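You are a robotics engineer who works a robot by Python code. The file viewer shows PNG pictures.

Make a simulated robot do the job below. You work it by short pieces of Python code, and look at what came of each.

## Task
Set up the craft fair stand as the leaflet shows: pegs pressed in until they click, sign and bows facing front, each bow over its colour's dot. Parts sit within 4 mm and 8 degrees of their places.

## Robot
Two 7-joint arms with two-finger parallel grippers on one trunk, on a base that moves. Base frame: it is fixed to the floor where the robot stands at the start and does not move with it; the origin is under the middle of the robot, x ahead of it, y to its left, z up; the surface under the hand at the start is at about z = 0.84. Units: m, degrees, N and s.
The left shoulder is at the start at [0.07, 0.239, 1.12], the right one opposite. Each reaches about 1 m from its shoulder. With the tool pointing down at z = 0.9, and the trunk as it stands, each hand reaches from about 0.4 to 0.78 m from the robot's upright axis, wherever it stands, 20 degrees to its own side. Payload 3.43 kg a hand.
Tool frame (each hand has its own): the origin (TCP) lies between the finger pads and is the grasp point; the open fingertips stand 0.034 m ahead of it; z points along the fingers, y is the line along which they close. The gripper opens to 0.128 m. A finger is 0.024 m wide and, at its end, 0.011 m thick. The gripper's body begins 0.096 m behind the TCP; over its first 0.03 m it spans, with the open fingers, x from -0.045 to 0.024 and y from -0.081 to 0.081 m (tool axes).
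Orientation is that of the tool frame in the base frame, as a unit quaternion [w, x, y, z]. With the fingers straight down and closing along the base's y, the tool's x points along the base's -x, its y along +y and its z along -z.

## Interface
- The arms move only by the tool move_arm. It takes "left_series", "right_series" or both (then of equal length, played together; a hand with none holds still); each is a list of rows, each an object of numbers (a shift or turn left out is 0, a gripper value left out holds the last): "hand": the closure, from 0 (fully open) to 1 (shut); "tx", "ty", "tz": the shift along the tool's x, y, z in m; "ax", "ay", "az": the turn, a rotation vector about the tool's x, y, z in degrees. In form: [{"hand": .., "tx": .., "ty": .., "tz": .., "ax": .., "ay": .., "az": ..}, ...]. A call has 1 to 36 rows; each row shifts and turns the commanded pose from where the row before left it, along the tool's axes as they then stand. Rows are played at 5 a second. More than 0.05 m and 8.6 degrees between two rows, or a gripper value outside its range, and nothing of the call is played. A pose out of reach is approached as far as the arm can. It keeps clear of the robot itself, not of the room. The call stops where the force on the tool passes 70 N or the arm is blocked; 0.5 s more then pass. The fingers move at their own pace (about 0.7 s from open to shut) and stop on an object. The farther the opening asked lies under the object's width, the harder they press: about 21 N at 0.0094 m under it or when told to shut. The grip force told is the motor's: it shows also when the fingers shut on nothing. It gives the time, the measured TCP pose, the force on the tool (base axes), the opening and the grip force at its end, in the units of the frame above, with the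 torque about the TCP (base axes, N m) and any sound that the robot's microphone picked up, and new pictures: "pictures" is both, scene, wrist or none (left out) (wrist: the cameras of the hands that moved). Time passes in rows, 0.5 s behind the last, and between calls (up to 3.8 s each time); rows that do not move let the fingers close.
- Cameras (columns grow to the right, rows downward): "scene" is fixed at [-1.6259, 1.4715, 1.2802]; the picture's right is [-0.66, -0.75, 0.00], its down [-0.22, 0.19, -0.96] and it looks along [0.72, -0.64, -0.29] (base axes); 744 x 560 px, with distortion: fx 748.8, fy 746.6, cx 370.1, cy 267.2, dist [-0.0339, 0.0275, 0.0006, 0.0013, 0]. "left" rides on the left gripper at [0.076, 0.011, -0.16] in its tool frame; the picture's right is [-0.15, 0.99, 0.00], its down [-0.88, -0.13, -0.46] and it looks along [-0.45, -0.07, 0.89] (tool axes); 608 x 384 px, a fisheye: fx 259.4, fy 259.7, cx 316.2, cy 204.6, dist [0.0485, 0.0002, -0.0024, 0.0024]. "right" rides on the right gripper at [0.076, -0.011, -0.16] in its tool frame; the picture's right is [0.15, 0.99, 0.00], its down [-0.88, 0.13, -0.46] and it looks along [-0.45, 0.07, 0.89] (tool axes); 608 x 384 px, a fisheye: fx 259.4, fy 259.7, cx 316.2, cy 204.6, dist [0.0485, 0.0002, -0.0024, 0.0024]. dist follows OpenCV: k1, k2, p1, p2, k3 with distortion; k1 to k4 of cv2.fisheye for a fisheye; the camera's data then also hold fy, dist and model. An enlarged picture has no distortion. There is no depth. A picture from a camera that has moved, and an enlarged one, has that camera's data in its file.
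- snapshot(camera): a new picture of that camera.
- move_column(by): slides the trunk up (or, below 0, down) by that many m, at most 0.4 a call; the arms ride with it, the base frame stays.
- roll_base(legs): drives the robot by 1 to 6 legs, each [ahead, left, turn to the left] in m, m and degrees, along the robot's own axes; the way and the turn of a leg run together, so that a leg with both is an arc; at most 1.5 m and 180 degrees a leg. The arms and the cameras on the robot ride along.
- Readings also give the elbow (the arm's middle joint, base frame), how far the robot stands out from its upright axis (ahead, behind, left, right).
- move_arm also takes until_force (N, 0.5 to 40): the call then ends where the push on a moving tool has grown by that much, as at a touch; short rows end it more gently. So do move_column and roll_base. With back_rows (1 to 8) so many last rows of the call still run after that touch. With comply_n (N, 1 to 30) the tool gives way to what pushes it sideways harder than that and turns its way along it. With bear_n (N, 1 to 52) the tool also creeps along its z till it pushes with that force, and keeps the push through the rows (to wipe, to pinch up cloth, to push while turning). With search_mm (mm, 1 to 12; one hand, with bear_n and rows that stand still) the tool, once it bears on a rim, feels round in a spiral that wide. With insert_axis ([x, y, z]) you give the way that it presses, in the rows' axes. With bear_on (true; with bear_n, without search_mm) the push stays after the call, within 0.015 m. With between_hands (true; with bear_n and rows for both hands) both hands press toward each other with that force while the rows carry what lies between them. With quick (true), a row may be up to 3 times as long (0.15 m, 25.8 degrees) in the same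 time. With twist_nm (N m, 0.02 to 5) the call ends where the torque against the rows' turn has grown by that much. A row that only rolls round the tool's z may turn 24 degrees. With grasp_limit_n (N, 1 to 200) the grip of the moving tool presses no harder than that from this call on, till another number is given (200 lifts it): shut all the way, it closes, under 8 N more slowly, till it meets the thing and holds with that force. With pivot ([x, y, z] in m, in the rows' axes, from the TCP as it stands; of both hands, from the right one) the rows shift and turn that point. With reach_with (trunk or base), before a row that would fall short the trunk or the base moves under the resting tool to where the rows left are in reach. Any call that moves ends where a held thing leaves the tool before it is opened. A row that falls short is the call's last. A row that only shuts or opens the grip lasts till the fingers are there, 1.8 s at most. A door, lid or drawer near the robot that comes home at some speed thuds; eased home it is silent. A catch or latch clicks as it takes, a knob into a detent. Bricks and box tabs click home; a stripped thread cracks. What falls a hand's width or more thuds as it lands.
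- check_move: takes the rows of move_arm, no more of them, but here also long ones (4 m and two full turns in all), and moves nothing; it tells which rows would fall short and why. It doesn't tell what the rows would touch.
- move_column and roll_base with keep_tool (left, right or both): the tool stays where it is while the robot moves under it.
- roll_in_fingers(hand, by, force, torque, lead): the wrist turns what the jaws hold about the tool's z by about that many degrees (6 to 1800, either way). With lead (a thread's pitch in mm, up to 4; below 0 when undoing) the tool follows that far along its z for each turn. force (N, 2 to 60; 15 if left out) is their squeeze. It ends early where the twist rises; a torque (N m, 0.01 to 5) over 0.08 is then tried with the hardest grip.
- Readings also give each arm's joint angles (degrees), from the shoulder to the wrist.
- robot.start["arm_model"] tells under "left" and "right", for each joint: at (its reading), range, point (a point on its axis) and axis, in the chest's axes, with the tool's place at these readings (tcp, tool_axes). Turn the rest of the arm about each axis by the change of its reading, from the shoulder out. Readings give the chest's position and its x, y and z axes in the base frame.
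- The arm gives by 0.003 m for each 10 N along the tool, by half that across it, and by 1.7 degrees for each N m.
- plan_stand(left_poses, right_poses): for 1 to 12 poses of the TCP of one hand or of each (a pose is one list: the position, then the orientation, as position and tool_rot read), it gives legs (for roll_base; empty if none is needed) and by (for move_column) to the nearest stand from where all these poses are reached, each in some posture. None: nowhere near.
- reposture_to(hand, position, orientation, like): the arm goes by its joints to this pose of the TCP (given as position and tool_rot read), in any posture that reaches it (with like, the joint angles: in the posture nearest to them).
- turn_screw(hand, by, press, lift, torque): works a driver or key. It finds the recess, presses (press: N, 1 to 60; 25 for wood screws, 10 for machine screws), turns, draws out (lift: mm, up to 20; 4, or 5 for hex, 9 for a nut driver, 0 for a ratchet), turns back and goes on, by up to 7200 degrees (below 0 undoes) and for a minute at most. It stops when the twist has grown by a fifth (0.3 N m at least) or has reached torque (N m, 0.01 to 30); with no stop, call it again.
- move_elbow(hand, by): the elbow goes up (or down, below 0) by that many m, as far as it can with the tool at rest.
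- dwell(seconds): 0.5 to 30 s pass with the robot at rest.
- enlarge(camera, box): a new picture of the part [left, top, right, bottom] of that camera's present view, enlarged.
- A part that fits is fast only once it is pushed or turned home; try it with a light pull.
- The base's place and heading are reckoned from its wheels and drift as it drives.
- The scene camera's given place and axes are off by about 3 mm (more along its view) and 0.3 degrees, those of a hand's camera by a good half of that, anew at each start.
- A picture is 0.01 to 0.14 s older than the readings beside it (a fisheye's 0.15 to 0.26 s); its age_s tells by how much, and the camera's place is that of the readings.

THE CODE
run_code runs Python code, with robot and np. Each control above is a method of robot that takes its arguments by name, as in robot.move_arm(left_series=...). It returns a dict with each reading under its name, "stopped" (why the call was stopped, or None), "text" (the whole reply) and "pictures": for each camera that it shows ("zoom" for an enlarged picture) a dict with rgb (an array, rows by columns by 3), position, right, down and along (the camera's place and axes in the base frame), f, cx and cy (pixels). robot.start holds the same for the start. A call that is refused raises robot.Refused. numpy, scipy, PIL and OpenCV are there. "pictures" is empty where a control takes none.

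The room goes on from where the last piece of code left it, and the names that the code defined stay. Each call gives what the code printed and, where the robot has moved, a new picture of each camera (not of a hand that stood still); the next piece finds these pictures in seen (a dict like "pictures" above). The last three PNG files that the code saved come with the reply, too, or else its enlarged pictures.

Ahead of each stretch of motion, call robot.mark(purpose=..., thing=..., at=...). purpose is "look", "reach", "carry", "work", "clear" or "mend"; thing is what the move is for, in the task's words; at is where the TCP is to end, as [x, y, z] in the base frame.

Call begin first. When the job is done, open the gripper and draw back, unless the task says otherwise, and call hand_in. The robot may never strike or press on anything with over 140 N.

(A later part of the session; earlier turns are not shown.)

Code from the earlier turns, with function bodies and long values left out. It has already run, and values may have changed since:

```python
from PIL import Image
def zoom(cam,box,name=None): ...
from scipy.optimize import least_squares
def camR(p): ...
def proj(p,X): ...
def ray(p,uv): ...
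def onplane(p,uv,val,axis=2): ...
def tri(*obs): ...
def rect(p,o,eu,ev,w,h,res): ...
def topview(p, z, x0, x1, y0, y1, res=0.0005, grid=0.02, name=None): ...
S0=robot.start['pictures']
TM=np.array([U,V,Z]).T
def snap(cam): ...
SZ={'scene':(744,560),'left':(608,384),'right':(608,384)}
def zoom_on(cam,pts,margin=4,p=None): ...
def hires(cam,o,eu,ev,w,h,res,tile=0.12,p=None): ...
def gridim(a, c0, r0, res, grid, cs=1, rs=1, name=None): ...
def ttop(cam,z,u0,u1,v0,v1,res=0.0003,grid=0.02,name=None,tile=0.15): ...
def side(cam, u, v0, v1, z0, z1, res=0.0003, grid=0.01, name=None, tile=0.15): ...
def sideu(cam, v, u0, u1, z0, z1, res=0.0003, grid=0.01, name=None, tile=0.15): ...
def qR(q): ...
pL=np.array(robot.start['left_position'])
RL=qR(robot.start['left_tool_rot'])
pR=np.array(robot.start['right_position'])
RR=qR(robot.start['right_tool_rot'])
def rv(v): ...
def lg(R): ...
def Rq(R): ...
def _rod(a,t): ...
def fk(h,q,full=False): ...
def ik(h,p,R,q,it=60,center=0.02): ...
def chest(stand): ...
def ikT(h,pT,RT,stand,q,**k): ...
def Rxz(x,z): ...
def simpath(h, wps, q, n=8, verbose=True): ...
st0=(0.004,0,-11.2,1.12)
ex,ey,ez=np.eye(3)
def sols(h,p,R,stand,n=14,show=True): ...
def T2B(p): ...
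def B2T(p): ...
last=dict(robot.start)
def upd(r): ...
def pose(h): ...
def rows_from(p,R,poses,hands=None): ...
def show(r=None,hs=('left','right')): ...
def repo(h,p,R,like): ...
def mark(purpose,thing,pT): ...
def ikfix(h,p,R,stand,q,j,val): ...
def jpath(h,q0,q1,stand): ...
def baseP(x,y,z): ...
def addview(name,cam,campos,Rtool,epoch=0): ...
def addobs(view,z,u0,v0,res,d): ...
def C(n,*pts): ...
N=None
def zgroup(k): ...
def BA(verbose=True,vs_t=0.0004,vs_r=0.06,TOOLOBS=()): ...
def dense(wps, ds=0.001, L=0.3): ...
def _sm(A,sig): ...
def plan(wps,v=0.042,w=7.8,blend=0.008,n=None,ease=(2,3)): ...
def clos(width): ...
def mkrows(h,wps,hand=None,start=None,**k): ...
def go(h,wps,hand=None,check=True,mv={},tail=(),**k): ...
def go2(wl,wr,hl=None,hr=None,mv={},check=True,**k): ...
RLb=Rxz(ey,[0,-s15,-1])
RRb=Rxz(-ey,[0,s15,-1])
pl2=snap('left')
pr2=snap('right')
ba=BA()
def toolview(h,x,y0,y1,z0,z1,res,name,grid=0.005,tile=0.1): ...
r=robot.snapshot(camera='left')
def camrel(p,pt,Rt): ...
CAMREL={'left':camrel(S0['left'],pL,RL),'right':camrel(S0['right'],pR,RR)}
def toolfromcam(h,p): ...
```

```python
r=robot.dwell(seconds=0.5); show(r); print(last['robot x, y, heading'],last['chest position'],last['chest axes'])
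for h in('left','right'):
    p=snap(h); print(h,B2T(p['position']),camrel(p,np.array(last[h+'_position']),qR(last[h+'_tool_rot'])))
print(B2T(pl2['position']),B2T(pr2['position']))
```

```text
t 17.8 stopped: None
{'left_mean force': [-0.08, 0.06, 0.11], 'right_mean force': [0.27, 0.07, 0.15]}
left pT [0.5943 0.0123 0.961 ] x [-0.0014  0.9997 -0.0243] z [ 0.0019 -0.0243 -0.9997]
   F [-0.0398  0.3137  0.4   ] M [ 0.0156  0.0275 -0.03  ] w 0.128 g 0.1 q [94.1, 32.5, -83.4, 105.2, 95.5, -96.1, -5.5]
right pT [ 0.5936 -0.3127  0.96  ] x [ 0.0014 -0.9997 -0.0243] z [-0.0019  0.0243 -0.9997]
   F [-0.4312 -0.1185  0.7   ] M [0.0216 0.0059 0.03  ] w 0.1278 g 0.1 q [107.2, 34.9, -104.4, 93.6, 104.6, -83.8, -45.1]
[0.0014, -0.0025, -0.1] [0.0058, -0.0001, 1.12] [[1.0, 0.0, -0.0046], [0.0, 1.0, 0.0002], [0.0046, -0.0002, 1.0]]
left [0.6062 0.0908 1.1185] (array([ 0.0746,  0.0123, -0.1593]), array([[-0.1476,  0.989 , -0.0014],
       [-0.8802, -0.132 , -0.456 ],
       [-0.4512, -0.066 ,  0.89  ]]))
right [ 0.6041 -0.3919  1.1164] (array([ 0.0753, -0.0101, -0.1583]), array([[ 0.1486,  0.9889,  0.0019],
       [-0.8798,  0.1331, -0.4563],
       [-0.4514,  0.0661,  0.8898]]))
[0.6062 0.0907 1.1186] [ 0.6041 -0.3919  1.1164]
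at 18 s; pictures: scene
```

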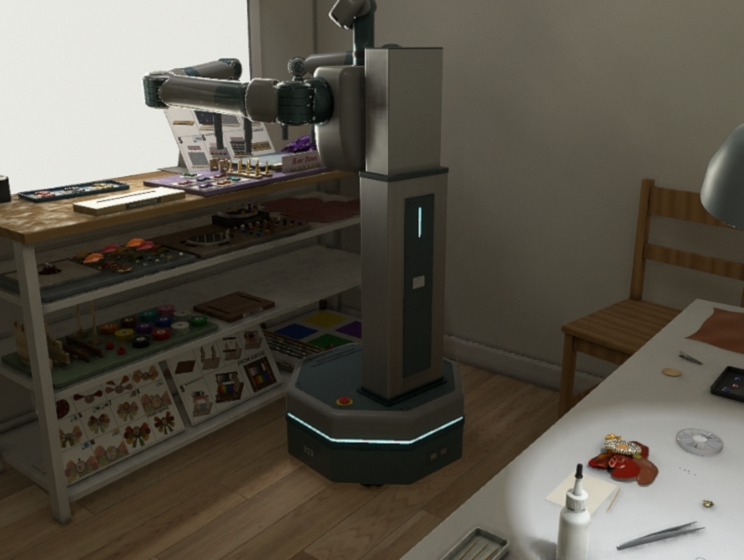

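```python
# canonical camera-in-tool pose: (t, M) with M rows = camera axes in tool axes
def nomM(s):
    al=np.array([-0.4504,0.0665*s,0.8903]); al/=np.linalg.norm(al); ri=np.array([0.1470*s,0.9891,0]); ri-=al*(ri@al); ri/=np.linalg.norm(ri)
    return np.array([ri,np.cross(al,ri),al])
CAL={'left':(np.array([0.076,0.011,-0.16]),nomM(-1)),'right':(np.array([0.076,-0.011,-0.16]),nomM(1))}
def retarget(z,p,h,pt,Rt):
    # re-express picture z (full or enlarged; p = its full picture) with the camera placed by the tool pose (pt,Rt)
    t,M=CAL[h]; A=Rt@M.T@camR(p); o=dict(z); o['position']=np.array(pt)+Rt@t
    for k in('right','down','along'): o[k]=A@np.array(z[k])
    return o
class View:
    def __init__(s,h,pt=None,Rt=None):
        s.h=h; s.raw=snap(h); s.set(np.zeros(3) if pt is None else pt,np.eye(3) if Rt is None else Rt)
    def set(s,pt,Rt): s.pt=np.array(pt,float); s.Rt=np.array(Rt); s.p=retarget(s.raw,s.raw,s.h,s.pt,s.Rt)
    def zoom(s,pts,margin=3):
        q=proj(s.p,pts); W,H=SZ[s.h]
        b=[int(max(0,np.floor(q[:,0].min()-margin))),int(max(0,np.floor(q[:,1].min()-margin))),int(min(W,np.ceil(q[:,0].max()+margin))),int(min(H,np.ceil(q[:,1].max()+margin)))]
        return retarget(zoom(s.h,b),s.raw,s.h,s.pt,s.Rt)
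    def rect(s,o,eu,ev,w,h,res,tile=0.1):
        o=np.array(o,float);eu=np.array(eu,float);ev=np.array(ev,float)
        W=int(round(w/res));H=int(round(h/res)); out=np.zeros((H,W,3),np.uint8); nu=int(np.ceil(w/tile-1e-6));nv=int(np.ceil(h/tile-1e-6))
        for i in range(nu):
            for j in range(nv):
                c0,c1=W*i//nu,W*(i+1)//nu; r0,r1=H*j//nv,H*(j+1)//nv
                oo=o+eu*c0*res+ev*r0*res; ww=(c1-c0)*res; hh=(r1-r0)*res
                try: z=s.zoom([oo+eu*a*ww+ev*b*hh for a in (0,.5,1) for b in (0,.5,1)])
                except Exception as e: continue
                out[r0:r1,c0:c1]=rect(z,oo,eu,ev,ww+res*.5,hh+res*.5,res)[:r1-r0,:c1-c0]
        return out
def padviews(h,name):
    v=View(h); ims=[]
    for y in(-0.064,0.064):
        a=v.rect([-0.02,y,-0.075],ex,ez,0.04,0.115,0.0001,tile=0.06); a=(255*(a/255.)**0.6).astype(np.uint8); ims.append(np.array(gridim(a,-0.02,-0.075,0.0001,0.01)))
    Image.fromarray(np.hstack(ims)).save(name)
padviews('left','a.png');padviews('right','b.png')
```

```text
at 18 s; pictures: a.png, b.png
```

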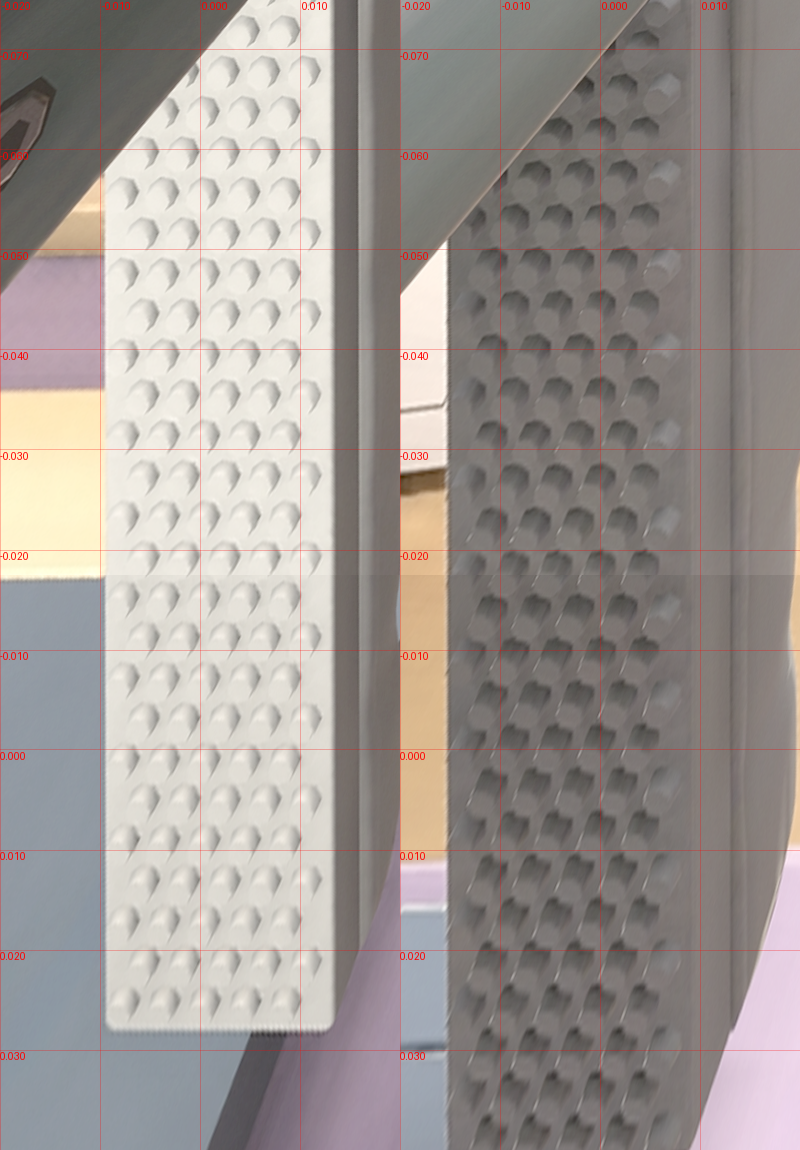

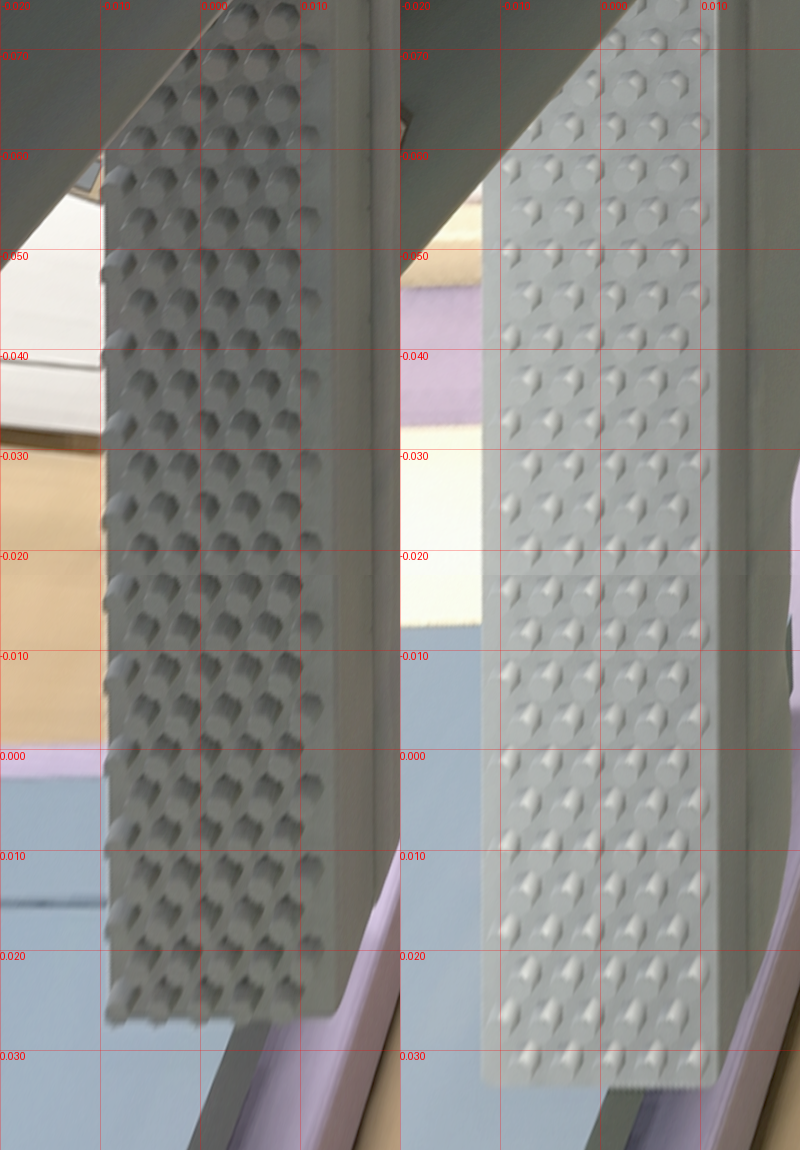

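```python
# (side, col, row, kind, value): kind x -> edge at x=value ; kind z -> z=value ; kind s -> stud row index
FO={'left':[(-1,105,250,'x',-1),(-1,106,1000,'x',-1),(-1,334,100,'x',1),(-1,334,1000,'x',1),(-1,120,1030,'z',0),(-1,320,1030,'z',0),(-1,210,1001,'s',0),(-1,210,153,'s',21),
            (1,48,260,'x',-1),(1,48,1100,'x',-1),(1,292,100,'x',1),(1,292,1100,'x',1),(1,180,1130,'s',0),(1,180,175,'s',22)],
    'right':[(-1,105,250,'x',-1),(-1,109,1000,'x',-1),(-1,333,250,'x',1),(-1,338,1000,'x',1),(-1,130,1017,'z',0),(-1,320,1016,'z',0),(-1,200,995,'s',0),(-1,200,182,'s',20),
            (1,82,250,'x',-1),(1,82,1050,'x',-1),(1,317,100,'x',1),(1,317,1050,'x',1),(1,100,1087,'z',0),(1,300,1087,'z',0),(1,200,1057,'s',0),(1,200,170,'s',21)]}
NOM={h:(CAL[h][0].copy(),CAL[h][1].copy()) for h in CAL}
def fingres(h,c,b=0.0647,a=0.0119):
    t,M=NOM[h]; out=[]
    for s,col,row,kind,val in FO[h]:
        d=rv(c[3:])@(np.array([-0.02+col*1e-4,s*0.064,-0.075+row*1e-4])-t); o=t+c[:3]; X=o+d*(s*b-o[1])/d[1]
        if kind=='x': out.append((X[0]-val*a)/0.0002)
        elif kind=='z': out.append((X[2]-0.0335)/0.0004)
        else: out.append((X[2]-(0.0307-0.0042*val))/0.0005)
    return np.array(out)
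for h in CAL:
    s=least_squares(lambda c:np.r_[fingres(h,c),c/np.r_[[.0018]*3,[np.radians(.2)]*3]],np.zeros(6),x_scale=0.001); c=s.x
    print(h,c[:3]*1e3,np.degrees(c[3:]),np.round(fingres(h,c),1),np.sqrt(np.diag(np.linalg.inv(s.jac.T@s.jac)))*1e3)
    CAL[h]=(NOM[h][0]+c[:3],NOM[h][1]@rv(c[3:]).T)
def TV(h):
    p,R=pose(h); return View(h,p,R)
def vtop(v,z,u0,u1,v0,v1,res=0.0002,grid=0.01,name=None,tile=0.1):
    a=v.rect([u0,v0,z],ey,ex,v1-v0,u1-u0,res,tile); gridim(a,v0,u0,res,grid,name=name); return a
vtop(TV('left'),0.881,0.50,0.69,-0.12,0.05,res=0.00025,name='a.png');vtop(TV('right'),0.881,0.50,0.69,-0.32,-0.17,res=0.00025,name='b.png');
```

```text
left [ 0.9053  2.0299 -1.5945] [-0.0304 -0.0228 -0.0181] [ 0.1  0.2  0.  -0.4  0.2  0.2 -0.3 -0.1  0.1  0.3 -0.3 -0.1  0.4 -0.3] [0.2346 0.3244 0.227  1.077  1.4655 1.7379]
right [0.2901 0.5644 0.8547] [-0.1396 -0.1177  0.0573] [ 0.9  0.6 -1.2 -0.5 -0.5 -0.4  0.7  0.3  0.7  1.  -0.8 -0.7  0.1  0.1 -0.2 -0.1] [0.2381 0.3304 0.1958 1.1169 1.5141 1.6099]
at 18 s; pictures: a.png, b.png
```

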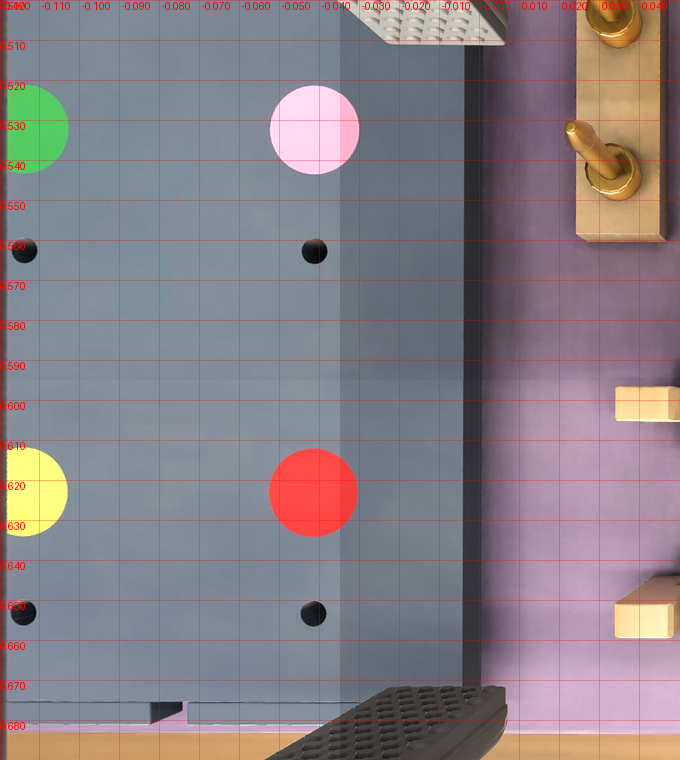

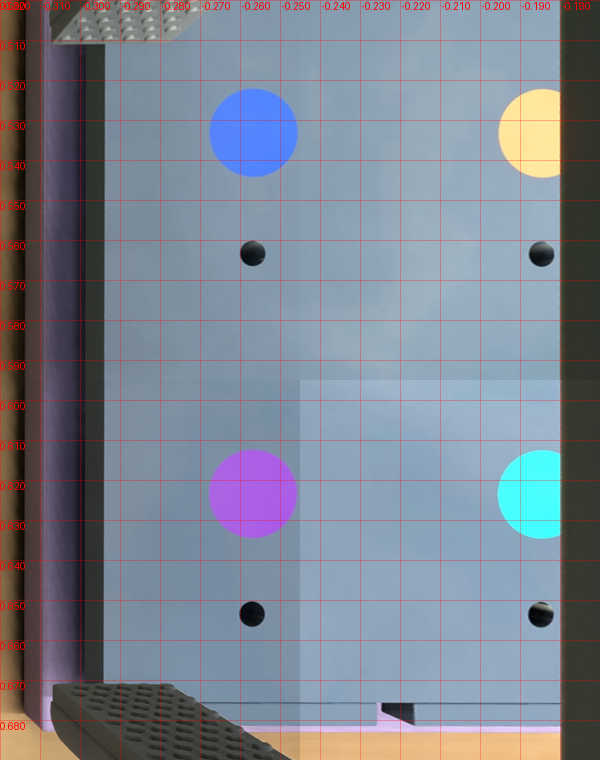

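```python
mark('reach','board',[0.592,0.010,0.9056])
r=go2([([0.592,0.0118,0.9058],RLb)],[([0.592,-0.3096,0.9047],RRb)],v=0.02); show(r)
def pivotR(P):
    p,R=pose('right'); return [float(x) for x in R.T@(np.array(P)-p)]
if not r['stopped'] and abs(r['left_contact_force'][2])<3 and abs(r['right_contact_force'][2])<3:
    mid=(pose('left')[0]+pose('right')[0])/2+[0,0,-0.028]
    r=robot.move_arm(left_series=[{'tx':0}]*6,right_series=[{'tx':0}]*6,between_hands=True,bear_n=18,pivot=pivotR(mid)); show(r); print(r['text'])
```

```text
t 19.2 stopped: None
{"left joints allow a turn about the tool's z of": [160.0, -170.0], "right joints allow a turn about the tool's z of": [230.0, -130.0]}
left pT [0.5916 0.0093 0.9055] x [-0.0014  0.9997 -0.0243] z [ 0.0019 -0.0243 -0.9997]
   F [-0.3516 -0.7459  0.1   ] M [ 0.0354 -0.0274 -0.02  ] w 0.128 g 0.0 q [89.3, 32.7, -85.5, 106.9, 90.3, -92.6, -4.6]
right pT [ 0.5904 -0.3088  0.9054] x [-0.0001 -0.9997 -0.0243] z [-0.0019  0.0243 -0.9997]
   F [-0.373   0.1758 -0.4   ] M [-0.0059  0.0216  0.02  ] w 0.1278 g 0.0 q [102.9, 35.0, -106.3, 95.5, 100.6, -79.2, -43.2]
t 20.6 stopped: None
{'left_mean force': [-3.35, 15.86, 0.76], 'right_mean force': [3.19, -14.63, 0.68], "left joints allow a turn about the tool's z of": [160.0, -170.0], "right joints allow a turn about the tool's z of": [230.0, -130.0]}
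left pT [0.5915 0.0073 0.9048] x [-0.0015  1.      0.0013] z [ 0.0015  0.0013 -1.    ]
   F [-0.4869 18.6497 -0.7   ] M [ 0.5628  0.0109 -0.11  ] w 0.128 g 0.0 q [89.4, 31.6, -85.9, 106.1, 90.3, -93.8, -4.3]
right pT [ 0.5907 -0.3068  0.9043] x [-0.0001 -1.     -0.0018] z [-0.0041  0.0018 -1.    ]
   F [ -1.0846 -17.3192   1.2   ] M [-0.4745 -0.0284  0.06  ] w 0.1278 g 0.0 q [102.9, 34.2, -106.5, 95.3, 99.9, -79.9, -42.5]
time: 20.6
left_position: [0.5788, 0.122, 0.9048]
left_tool_rot: [0.0, 0.634, 0.773, 0.001]
left_contact_force: [-4.1, 18.2, -0.7]
left_mean force: [-3.35, 15.86, 0.76]
left_moment: [0.55, 0.12, -0.11]
left_width: 0.128
left_finger_force: 0.0
left_joint angles: [89.4, 31.6, -85.9, 106.1, 90.3, -93.8, -4.3]
left_elbow: [0.4507, 0.4359, 1.1223]
right_position: [0.639, -0.1862, 0.9043]
right_tool_rot: [0.001, 0.773, -0.635, -0.002]
right_contact_force: [2.3, -17.2, 1.2]
right_mean force: [3.19, -14.63, 0.68]
right_moment: [-0.46, -0.12, 0.06]
right_width: 0.1278
right_finger_force: 0.0
right_joint angles: [102.9, 34.2, -106.5, 95.3, 99.9, -79.9, -42.5]
right_elbow: [0.4337, -0.4541, 1.1952]
left joints allow a turn about the tool's z of: [160.0, -170.0]
right joints allow a turn about the tool's z of: [230.0, -130.0]
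trunk travel left (down, up): [-0.6, 0.34]
robot x, y, heading: [0.0014, -0.0025, -0.1]
stands out: [0.721, 0.299, 0.504, 0.535]
chest position: [0.0052, 0.0, 1.1216]
chest axes: [[1.0, 0.0, -0.0044], [0.0, 1.0, 0.0], [0.0044, 0.0, 1.0]]
at 21 s; pictures: scene, right, left
```

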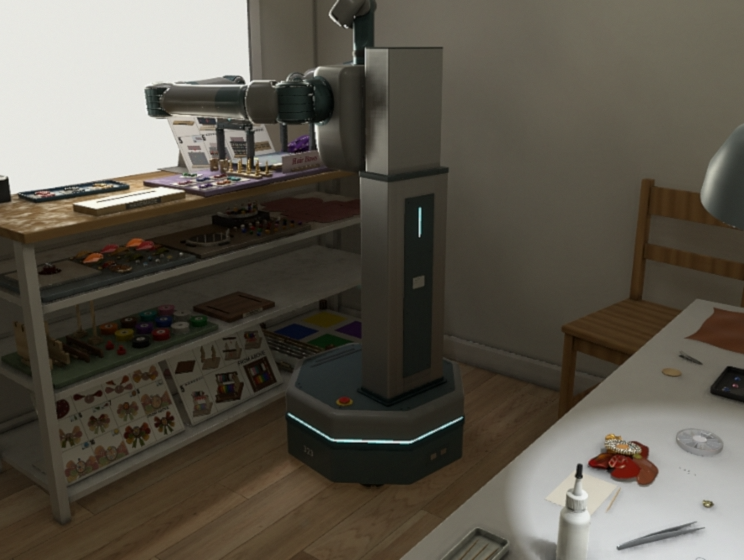

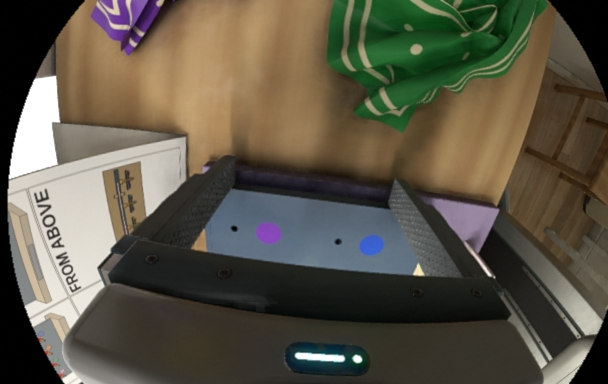

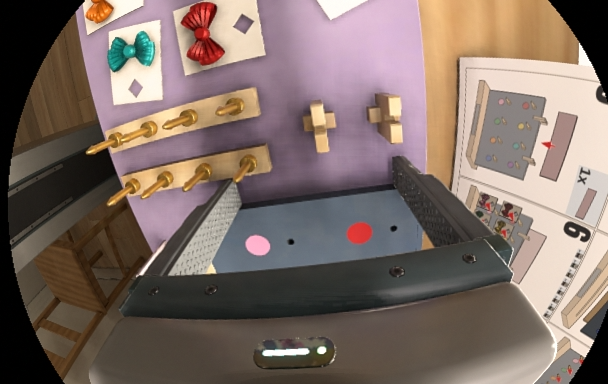

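```python
CAR=dict(R=np.eye(3))   # rotation of the carried pair since the grip
def midpt():
    (pl,Rl),(pr,Rr)=pose('left'),pose('right'); return (pl+pr)/2+0.028*(Rl[:,2]+Rr[:,2])/2
def carry_rows(wps,**k):
    m=midpt(); R0=CAR['R']; poses,par=plan([(m,R0)]+wps,**k)
    a=rows_from(m,R0@RLb,[(p,R@RLb) for p,R in poses]); b=rows_from(m,R0@RRb,[(p,R@RRb) for p,R in poses])
    piv=[float(x) for x in (R0@RRb).T@(m-pose('right')[0])]
    return a,b,piv,poses
def carry(wps,F=18,mv={},**k):
    a,b,piv,poses=carry_rows(wps,**k); print(len(a),'rows')
    r=upd(robot.move_arm(left_series=a,right_series=b,between_hands=True,bear_n=F,pivot=piv,**mv)); CAR['R']=wps[-1][1]; return r
m=midpt(); mark('carry','board',pose('right')[0]+[0,0,0.06])
r=carry([(m+[0,0,0.06],np.eye(3))],v=0.015); show(r)
```

```text
7 rows
t 22.5 stopped: None
{"left joints allow a turn about the tool's z of": [160.0, -180.0], "right joints allow a turn about the tool's z of": [230.0, -130.0]}
left pT [0.5904 0.0074 0.9626] x [0.0013 1.     0.0013] z [ 0.0015  0.0013 -1.    ]
   F [ 0.9244 19.0839 -1.5   ] M [ 0.559  -0.0597 -0.18  ] w 0.128 g 0.0 q [93.9, 31.2, -82.8, 105.2, 95.3, -98.0, -4.4]
right pT [ 0.5904 -0.308   0.9626] x [-0.0014 -1.     -0.0044] z [-0.001   0.0044 -1.    ]
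   F [  0.7209 -17.9825  -0.9   ] M [-0.5804 -0.0482  0.12  ] w 0.1278 g 0.0 q [106.7, 34.4, -103.4, 94.5, 103.4, -85.1, -43.1]
at 23 s; pictures: scene, right, left
```

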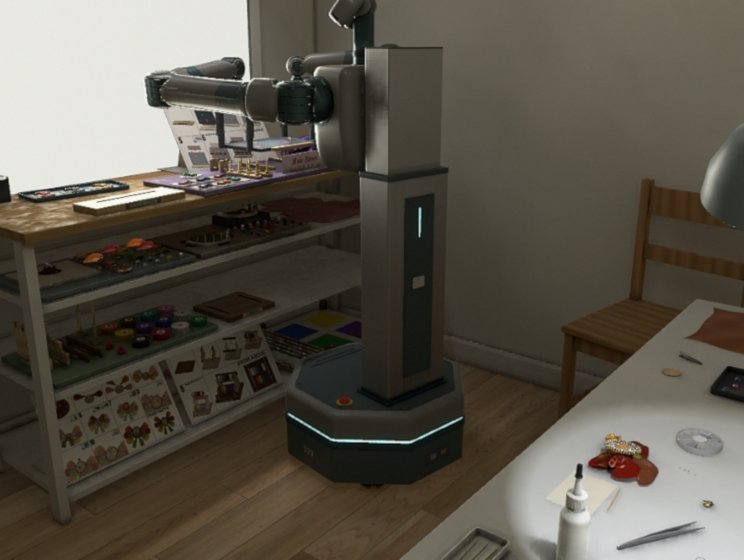

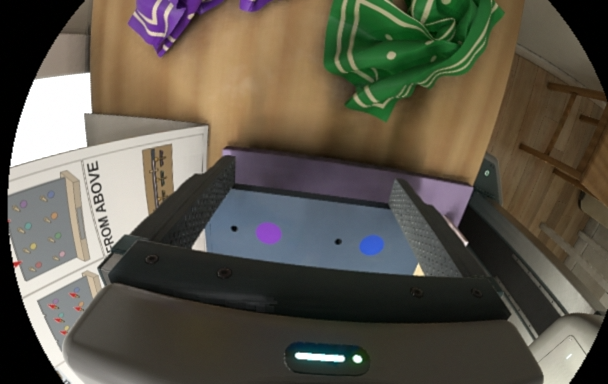

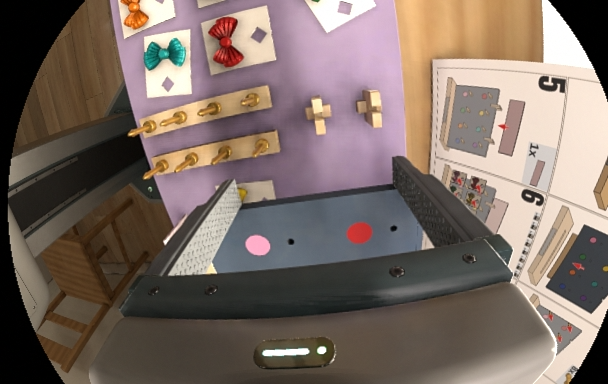

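```python
m=midpt()
Rup=rv([0,0,np.radians(-11.3)])@rv([0,-np.pi/2,0])
mt=B2T([0.6345,0.0795,1.08])
wps=[(m+(mt-m)*0.15*np.array([1,1,0])+[0,0,0.085],rv(0.22*lg(Rup))),(mt,Rup)]
a,b,piv,poses=carry_rows(wps,v=0.025,w=5.5,blend=0.015)
print(len(a),piv)
low=min(min((p+R@[du,dv,-0.006])[2] for du,dv in((-0.13,0.1),(-0.13,-0.1),(-0.11,0.145),(-0.11,-0.145))) for p,R in poses); print('lowest',low)
c=robot.check_move(left_series=a,right_series=b,pivot=piv); print(c['text'])
if 'every row is in reach' in c['text']:
    mark('carry','board',mt+Rup@[0,-0.157,0.028])
    r=carry(wps,v=0.025,w=5.5,blend=0.015); show(r); print(midpt(),mt)
```

```text
19 [-0.1569988695892961, 1.043694748315005e-05, 0.03212059008536205]
lowest 0.9326029723842728
left hand would fall short: row 14, 15, 16, 17 (row 14: joint 4 at its end (1 is at the shoulder); short by 0.006 m and 4.0 degrees; the last pose is in reach with the trunk moved by 0.05 m; with reach_with the robot looks for a place from which the rows are in reach)
at 23 s; pictures: scene
```

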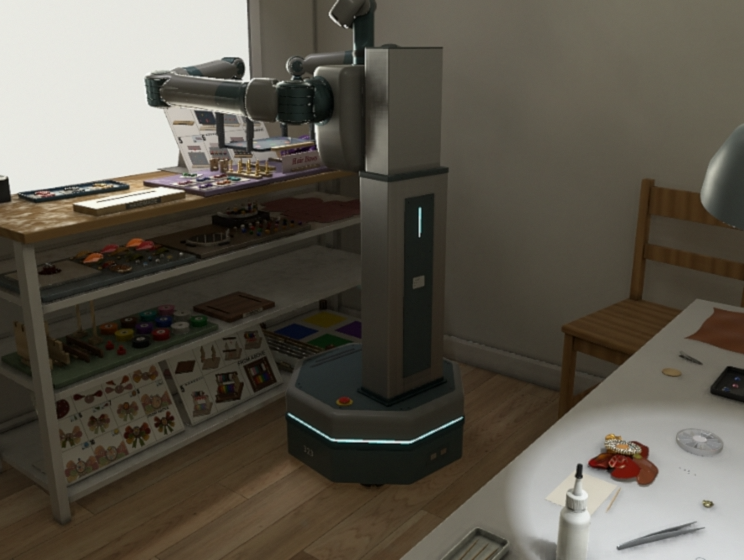

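```python
mt=B2T([0.675,0.0795,1.075])
wps=[(m+(mt-m)*0.2*np.array([1,1,0])+[0,0,0.085],rv(0.22*lg(Rup))),(mt,Rup)]
a,b,piv,poses=carry_rows(wps+[(B2T([0.6345,0.0795,1.01]),Rup),(B2T([0.6345,0.0795,0.97]),Rup)],v=0.025,w=5.5,blend=0.015)
c=robot.check_move(left_series=a,right_series=b,pivot=piv); print(len(a),c['text'])
a,b,piv,poses=carry_rows(wps,v=0.025,w=5.5,blend=0.015)
low=min(min((p+R@[du,dv,-0.006])[2] for du,dv in((-0.13,0.1),(-0.13,-0.1),(-0.11,0.145),(-0.11,-0.145))) for p,R in poses); print('lowest',low)
if 'every row is in reach' in c['text']:
    mark('carry','board',mt+Rup@[0,-0.157,0.028])
    r=carry(wps,v=0.025,w=5.5,blend=0.015); show(r); print(midpt(),mt)
```

```text
23 every row is in reach
lowest 0.9317117852491703
19 rows
t 27.0 stopped: None
{"left joints allow a turn about the tool's z of": [210.0, -270.0], "right joints allow a turn about the tool's z of": [240.0, -240.0]}
left pT [0.6715 0.0669 1.0773] x [0.2236 0.9747 0.002 ] z [ 0.9747 -0.2236 -0.    ]
   F [-0.0583 -0.2943  0.9   ] M [0.0314 0.004  0.    ] w 0.128 g 0.1 q [86.2, 48.4, -94.2, 138.9, -7.3, -89.1, 2.6]
right pT [ 0.626  -0.1592  1.0778] x [-0.1726 -0.985   0.    ] z [ 0.985  -0.1726  0.002 ]
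   F [ 0.3351 -0.8819  0.8   ] M [-0.0373  0.0176 -0.03  ] w 0.1278 g 0.0 q [101.6, 18.8, -110.9, 130.0, 3.7, -107.3, 20.9]
[ 0.6762 -0.0517  1.0776] [ 0.6776 -0.0531  1.075 ]
at 27 s; pictures: scene, right, left
```

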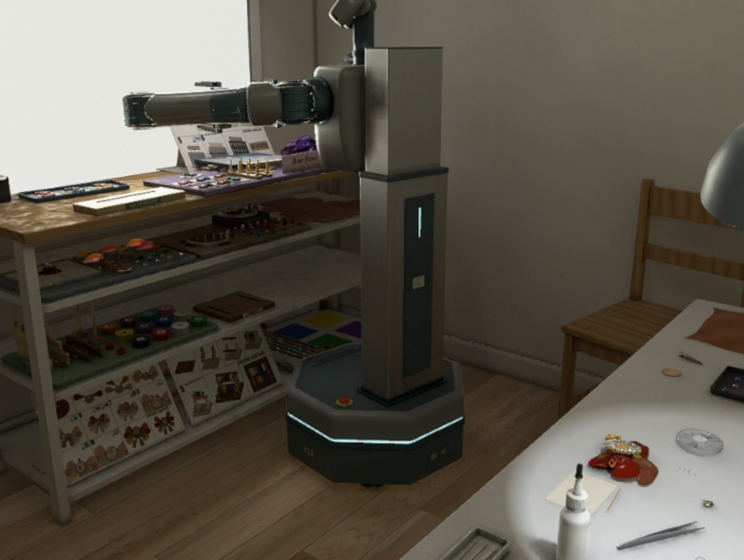

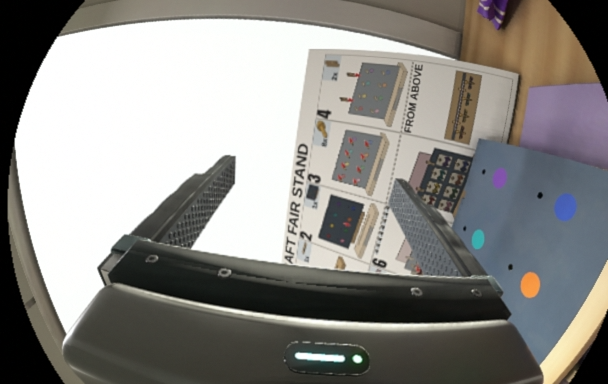

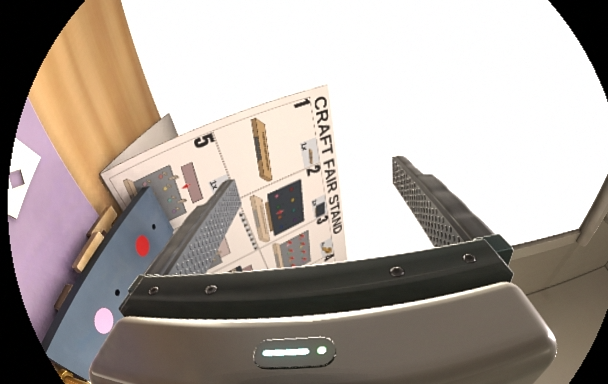

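```python
print(r['text'])
zoom('scene',[170,140,320,195],'a.png')
zoom('scene',[190,148,265,185],'b.png')
zoom('left',[20,170,200,380],'c.png');
```

```text
time: 27.0
left_position: [0.6457, 0.196, 1.0773]
left_tool_rot: [0.507, 0.508, 0.492, 0.493]
left_contact_force: [0.0, -0.3, 0.9]
left_moment: [0.03, 0.01, 0.0]
left_width: 0.128
left_finger_force: 0.1
left_joint angles: [86.2, 48.4, -94.2, 138.9, -7.3, -89.1, 2.6]
left_elbow: [0.3814, 0.54, 1.098]
right_position: [0.645, -0.0346, 1.0778]
right_tool_rot: [0.506, -0.505, 0.494, -0.495]
right_contact_force: [0.5, -0.8, 0.8]
right_moment: [-0.04, 0.01, -0.03]
right_width: 0.1278
right_finger_force: 0.0
right_joint angles: [101.6, 18.8, -110.9, 130.0, 3.7, -107.3, 20.9]
right_elbow: [0.4814, -0.3502, 1.1968]
left joints allow a turn about the tool's z of: [210.0, -270.0]
right joints allow a turn about the tool's z of: [240.0, -240.0]
trunk travel left (down, up): [-0.6, 0.34]
robot x, y, heading: [0.0014, -0.0025, -0.1]
stands out: [0.68, 0.299, 0.61, 0.427]
chest position: [0.0041, 0.0015, 1.1227]
chest axes: [[1.0, 0.0, -0.004], [0.0, 1.0, -0.0007], [0.004, 0.0007, 1.0]]
at 27 s; pictures: a.png, b.png, c.png
```

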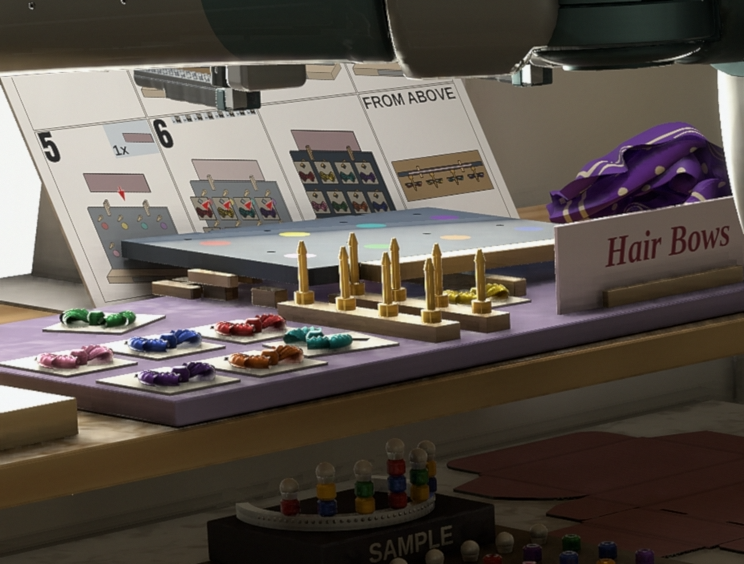

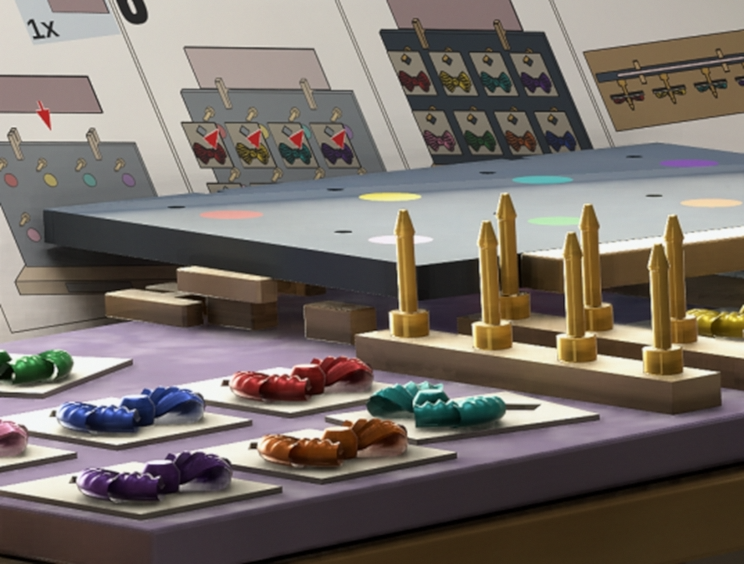

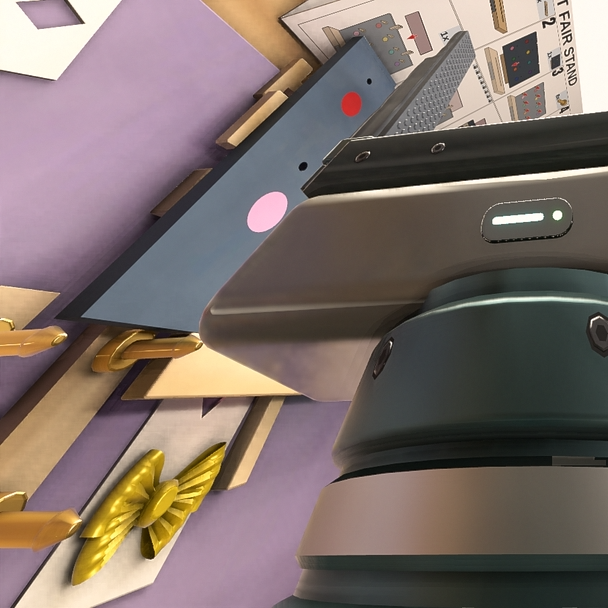

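```python
COLS={'re':(0.108,1),'ye':(0.036,1),'te':(-0.036,1),'pu':(-0.108,1),'pi':(0.108,0),'gr':(0.036,0),'or':(-0.036,0),'bl':(-0.108,0)}
BP={}
for k,(x,row) in COLS.items():
    BP['h'+k]=np.array([x,0.082+0.09*row,0]); BP['d'+k]=np.array([x,0.052+0.09*row,0])
# board axes: bx (left), by (up the board), bz = bx x by  (into the board, away from the viewer)
def pnp(obs,p0,R0,model=BP,w=None):
    # obs: list of (key,origin,dir)
    def f(x):
        R=rv(x[3:])@R0; return np.concatenate([np.cross(p0+x[:3]+R@model[k]-o,d) for k,o,d in obs])/0.0001
    s=least_squares(f,np.zeros(6),x_scale=0.001); return p0+s.x[:3],rv(s.x[3:])@R0,np.sqrt(np.mean(s.fun**2)*1.5)*0.1
vl,vr=TV('left'),TV('right')
obs=[(k,vr.p['position'],ray(vr.p,uv)) for k,uv in dict(dbl=(565,208),dor=(530,284),dpu=(500,178),dte=(478,239),hbl=(540,195),hor=(510,267),hpu=(484,172)).items()]
obs+=[(k,vl.p['position'],ray(vl.p,uv)) for k,uv in dict(dre=(143,246),dpi=(103,320),hre=(156,223),hpi=(117,293)).items()]
bp,bR,e=pnp(obs,np.array([0.55,-0.09,0.89]),np.c_[ey,ex,-ez]); print(bp,e);print(bR)
for n,c in dict(BL=(0.145,0,0),BR=(-0.145,0,0),TL=(0.145,0.2,0),TR=(-0.145,0.2,0)).items(): print(n,bp+bR@c)
def bview(v,bp,bR,x0,x1,y0,y1,res=0.0003,name=None,grid=0.02,dz=0,tile=0.1):
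    a=v.rect(bp+bR@[x1,y1,dz],-bR[:,0],-bR[:,1],x1-x0,y1-y0,res,tile); gridim(a,x1,y1,res,grid,cs=-1,rs=-1,name=name); return a
bview(vr,bp,bR,-0.2,0.02,-0.05,0.24,name='a.png');bview(vl,bp,bR,0.03,0.22,-0.08,0.24,name='b.png')
# lag simulation of the failed swing
poses0=[(m,np.eye(3))]+poses
def lagsim(poses0,qs,tau=(0.25,)):
    out={}
    for h,Rb_,s in (('left',RLb,1),('right',RRb,-1)):
        q=np.array(qs[h],float);Q=[]
        for p,R in poses0:
            q,e,mg=ikT(h,p+R@[0,0.157*s,0.028],R@Rb_,st0,q,center=0.0,it=20);Q.append(q)
        Q=np.array(Q+[Q[-1]]*5);t=np.arange(len(Q))*0.2;tt=np.arange(0,t[-1],0.02);Qi=np.array([np.interp(tt,t,Q[:,j]) for j in range(7)]).T
        for ta in tau:
            Y=Qi.copy()
            for i in range(1,len(Y)): Y[i]=Y[i-1]+(Qi[i]-Y[i-1])*(1-np.exp(-0.02/ta))
            Qi=Y
        out[h]=np.array([(lambda a:a[0]+a[1]@[-0.012,0,0.028])(fk(h,y)) for y in Qi[::5]])
    return np.linalg.norm(out['left']-out['right'],axis=1)
d=lagsim(poses0,{'left':[93.9,31.2,-82.8,105.2,95.3,-98.0,-4.4],'right':[106.7,34.4,-103.4,94.5,103.4,-85.1,-43.1]}); print(np.round((d-d[0])*1e3,1))
```

```text
[ 0.545  -0.0804  0.8842] 0.8772771749272018
[[ 0.0289  0.9994  0.0209]
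 [ 0.9989 -0.0296  0.0371]
 [ 0.0377  0.0198 -0.9991]]
BL [0.5492 0.0644 0.8897]
BR [ 0.5408 -0.2252  0.8787]
TL [0.7491 0.0585 0.8936]
TR [ 0.7407 -0.2312  0.8827]
[0.  0.  0.  0.1 0.2 0.3 0.4 0.5 0.6 0.8 1.  1.3 1.6 2.  2.3 2.6 2.8 3.  3.2 3.3 3.4 3.5 3.6 3.6 3.6 3.6 3.5 3.4 3.2 3.1 2.9 2.8 2.6 2.4 2.1 1.8 1.6
 1.3 1.  0.7 0.5 0.4 0.3 0.2 0.1 0.1 0.1 0.  0. ]
at 27 s; pictures: a.png, b.png
```

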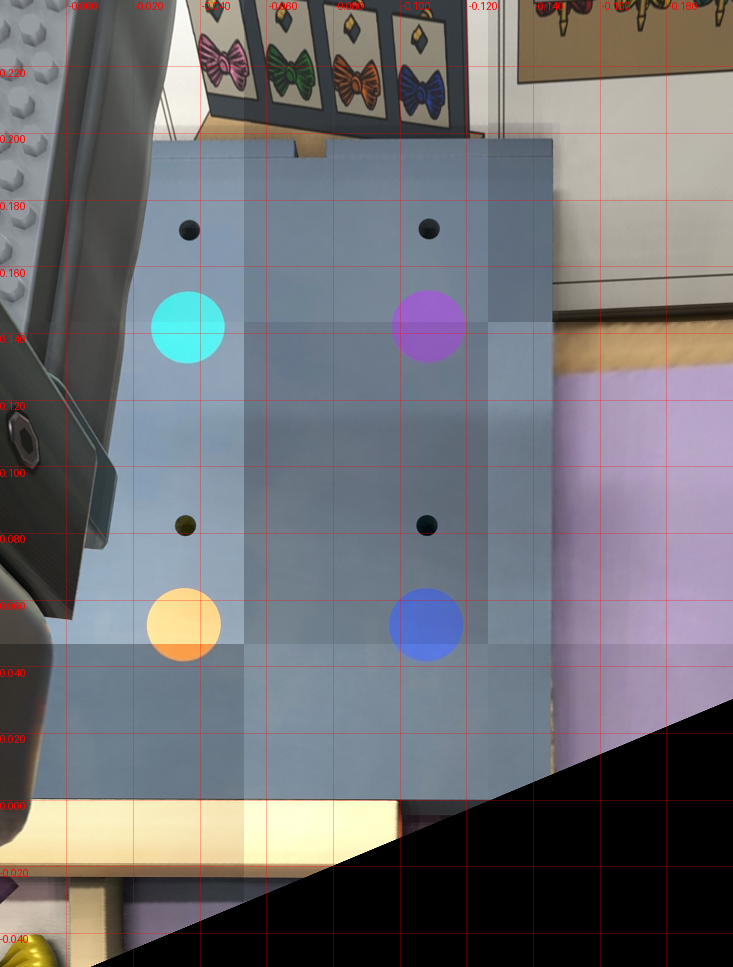

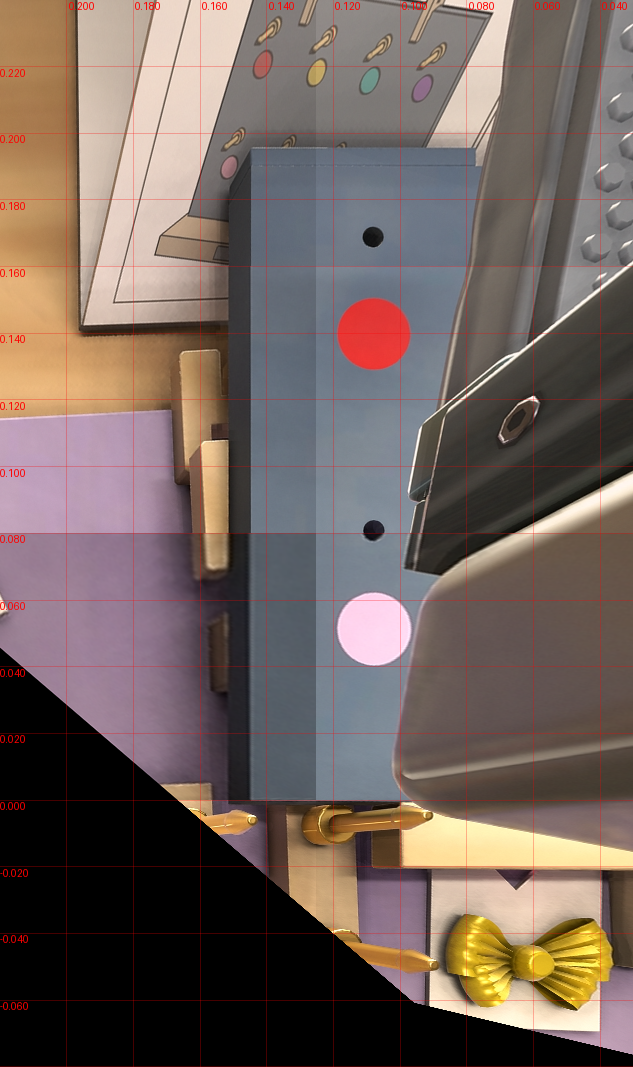

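```python
s35=np.tan(np.radians(3.5))
RLb=Rxz(ey,[0,-s35,-1]); RRb=Rxz(-ey,[0,s35,-1])
B0=np.c_[ey,ex,-ez]
Rtilt=bR@B0.T
pL_=bp+bR@[0.145+0.020,0.097,-0.075]; pR_=bp+bR@[-0.145-0.020,0.097,-0.075]
print(pL_,pR_)
mark('mend','board',bp+bR@[0.159,0.097,-0.016])
r=go2([(pL_+[0,0,0.05],Rtilt@RLb),(pL_,Rtilt@RLb)],[(pR_+[0,0,0.05],Rtilt@RRb),(pR_,Rtilt@RRb)],blend=0.015); show(r)
vl,vr=TV('left'),TV('right')
bview(vr,bp,bR,-0.19,-0.02,-0.04,0.22,name='a.png',res=0.00025);bview(vl,bp,bR,0.02,0.21,-0.04,0.22,name='b.png',res=0.00025);
```

```text
[0.6451 0.0787 0.9673] [ 0.6356 -0.2509  0.9548]
t 30.7 stopped: None
{"left joints allow a turn about the tool's z of": [150.0, -190.0], "right joints allow a turn about the tool's z of": [220.0, -130.0]}
left pT [0.6444 0.0773 0.9662] x [ 0.0301  0.9992 -0.0259] z [ 0.0212 -0.0266 -0.9994]
   F [-0.0379 -0.7061 -0.2   ] M [-0.0059  0.0216  0.04  ] w 0.128 g 0.1 q [94.3, 39.2, -82.7, 100.6, 94.3, -97.2, -18.6]
right pT [ 0.6355 -0.2499  0.9531] x [-0.0254 -0.9948 -0.0986] z [ 0.0266  0.098  -0.9948]
   F [ 0.5896 -0.6264  0.3   ] M [-0.0118 -0.0079 -0.01  ] w 0.1278 g 0.0 q [100.9, 28.1, -96.4, 86.2, 102.3, -84.3, -42.3]
at 31 s; pictures: scene, right, left, a.png, b.png
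```

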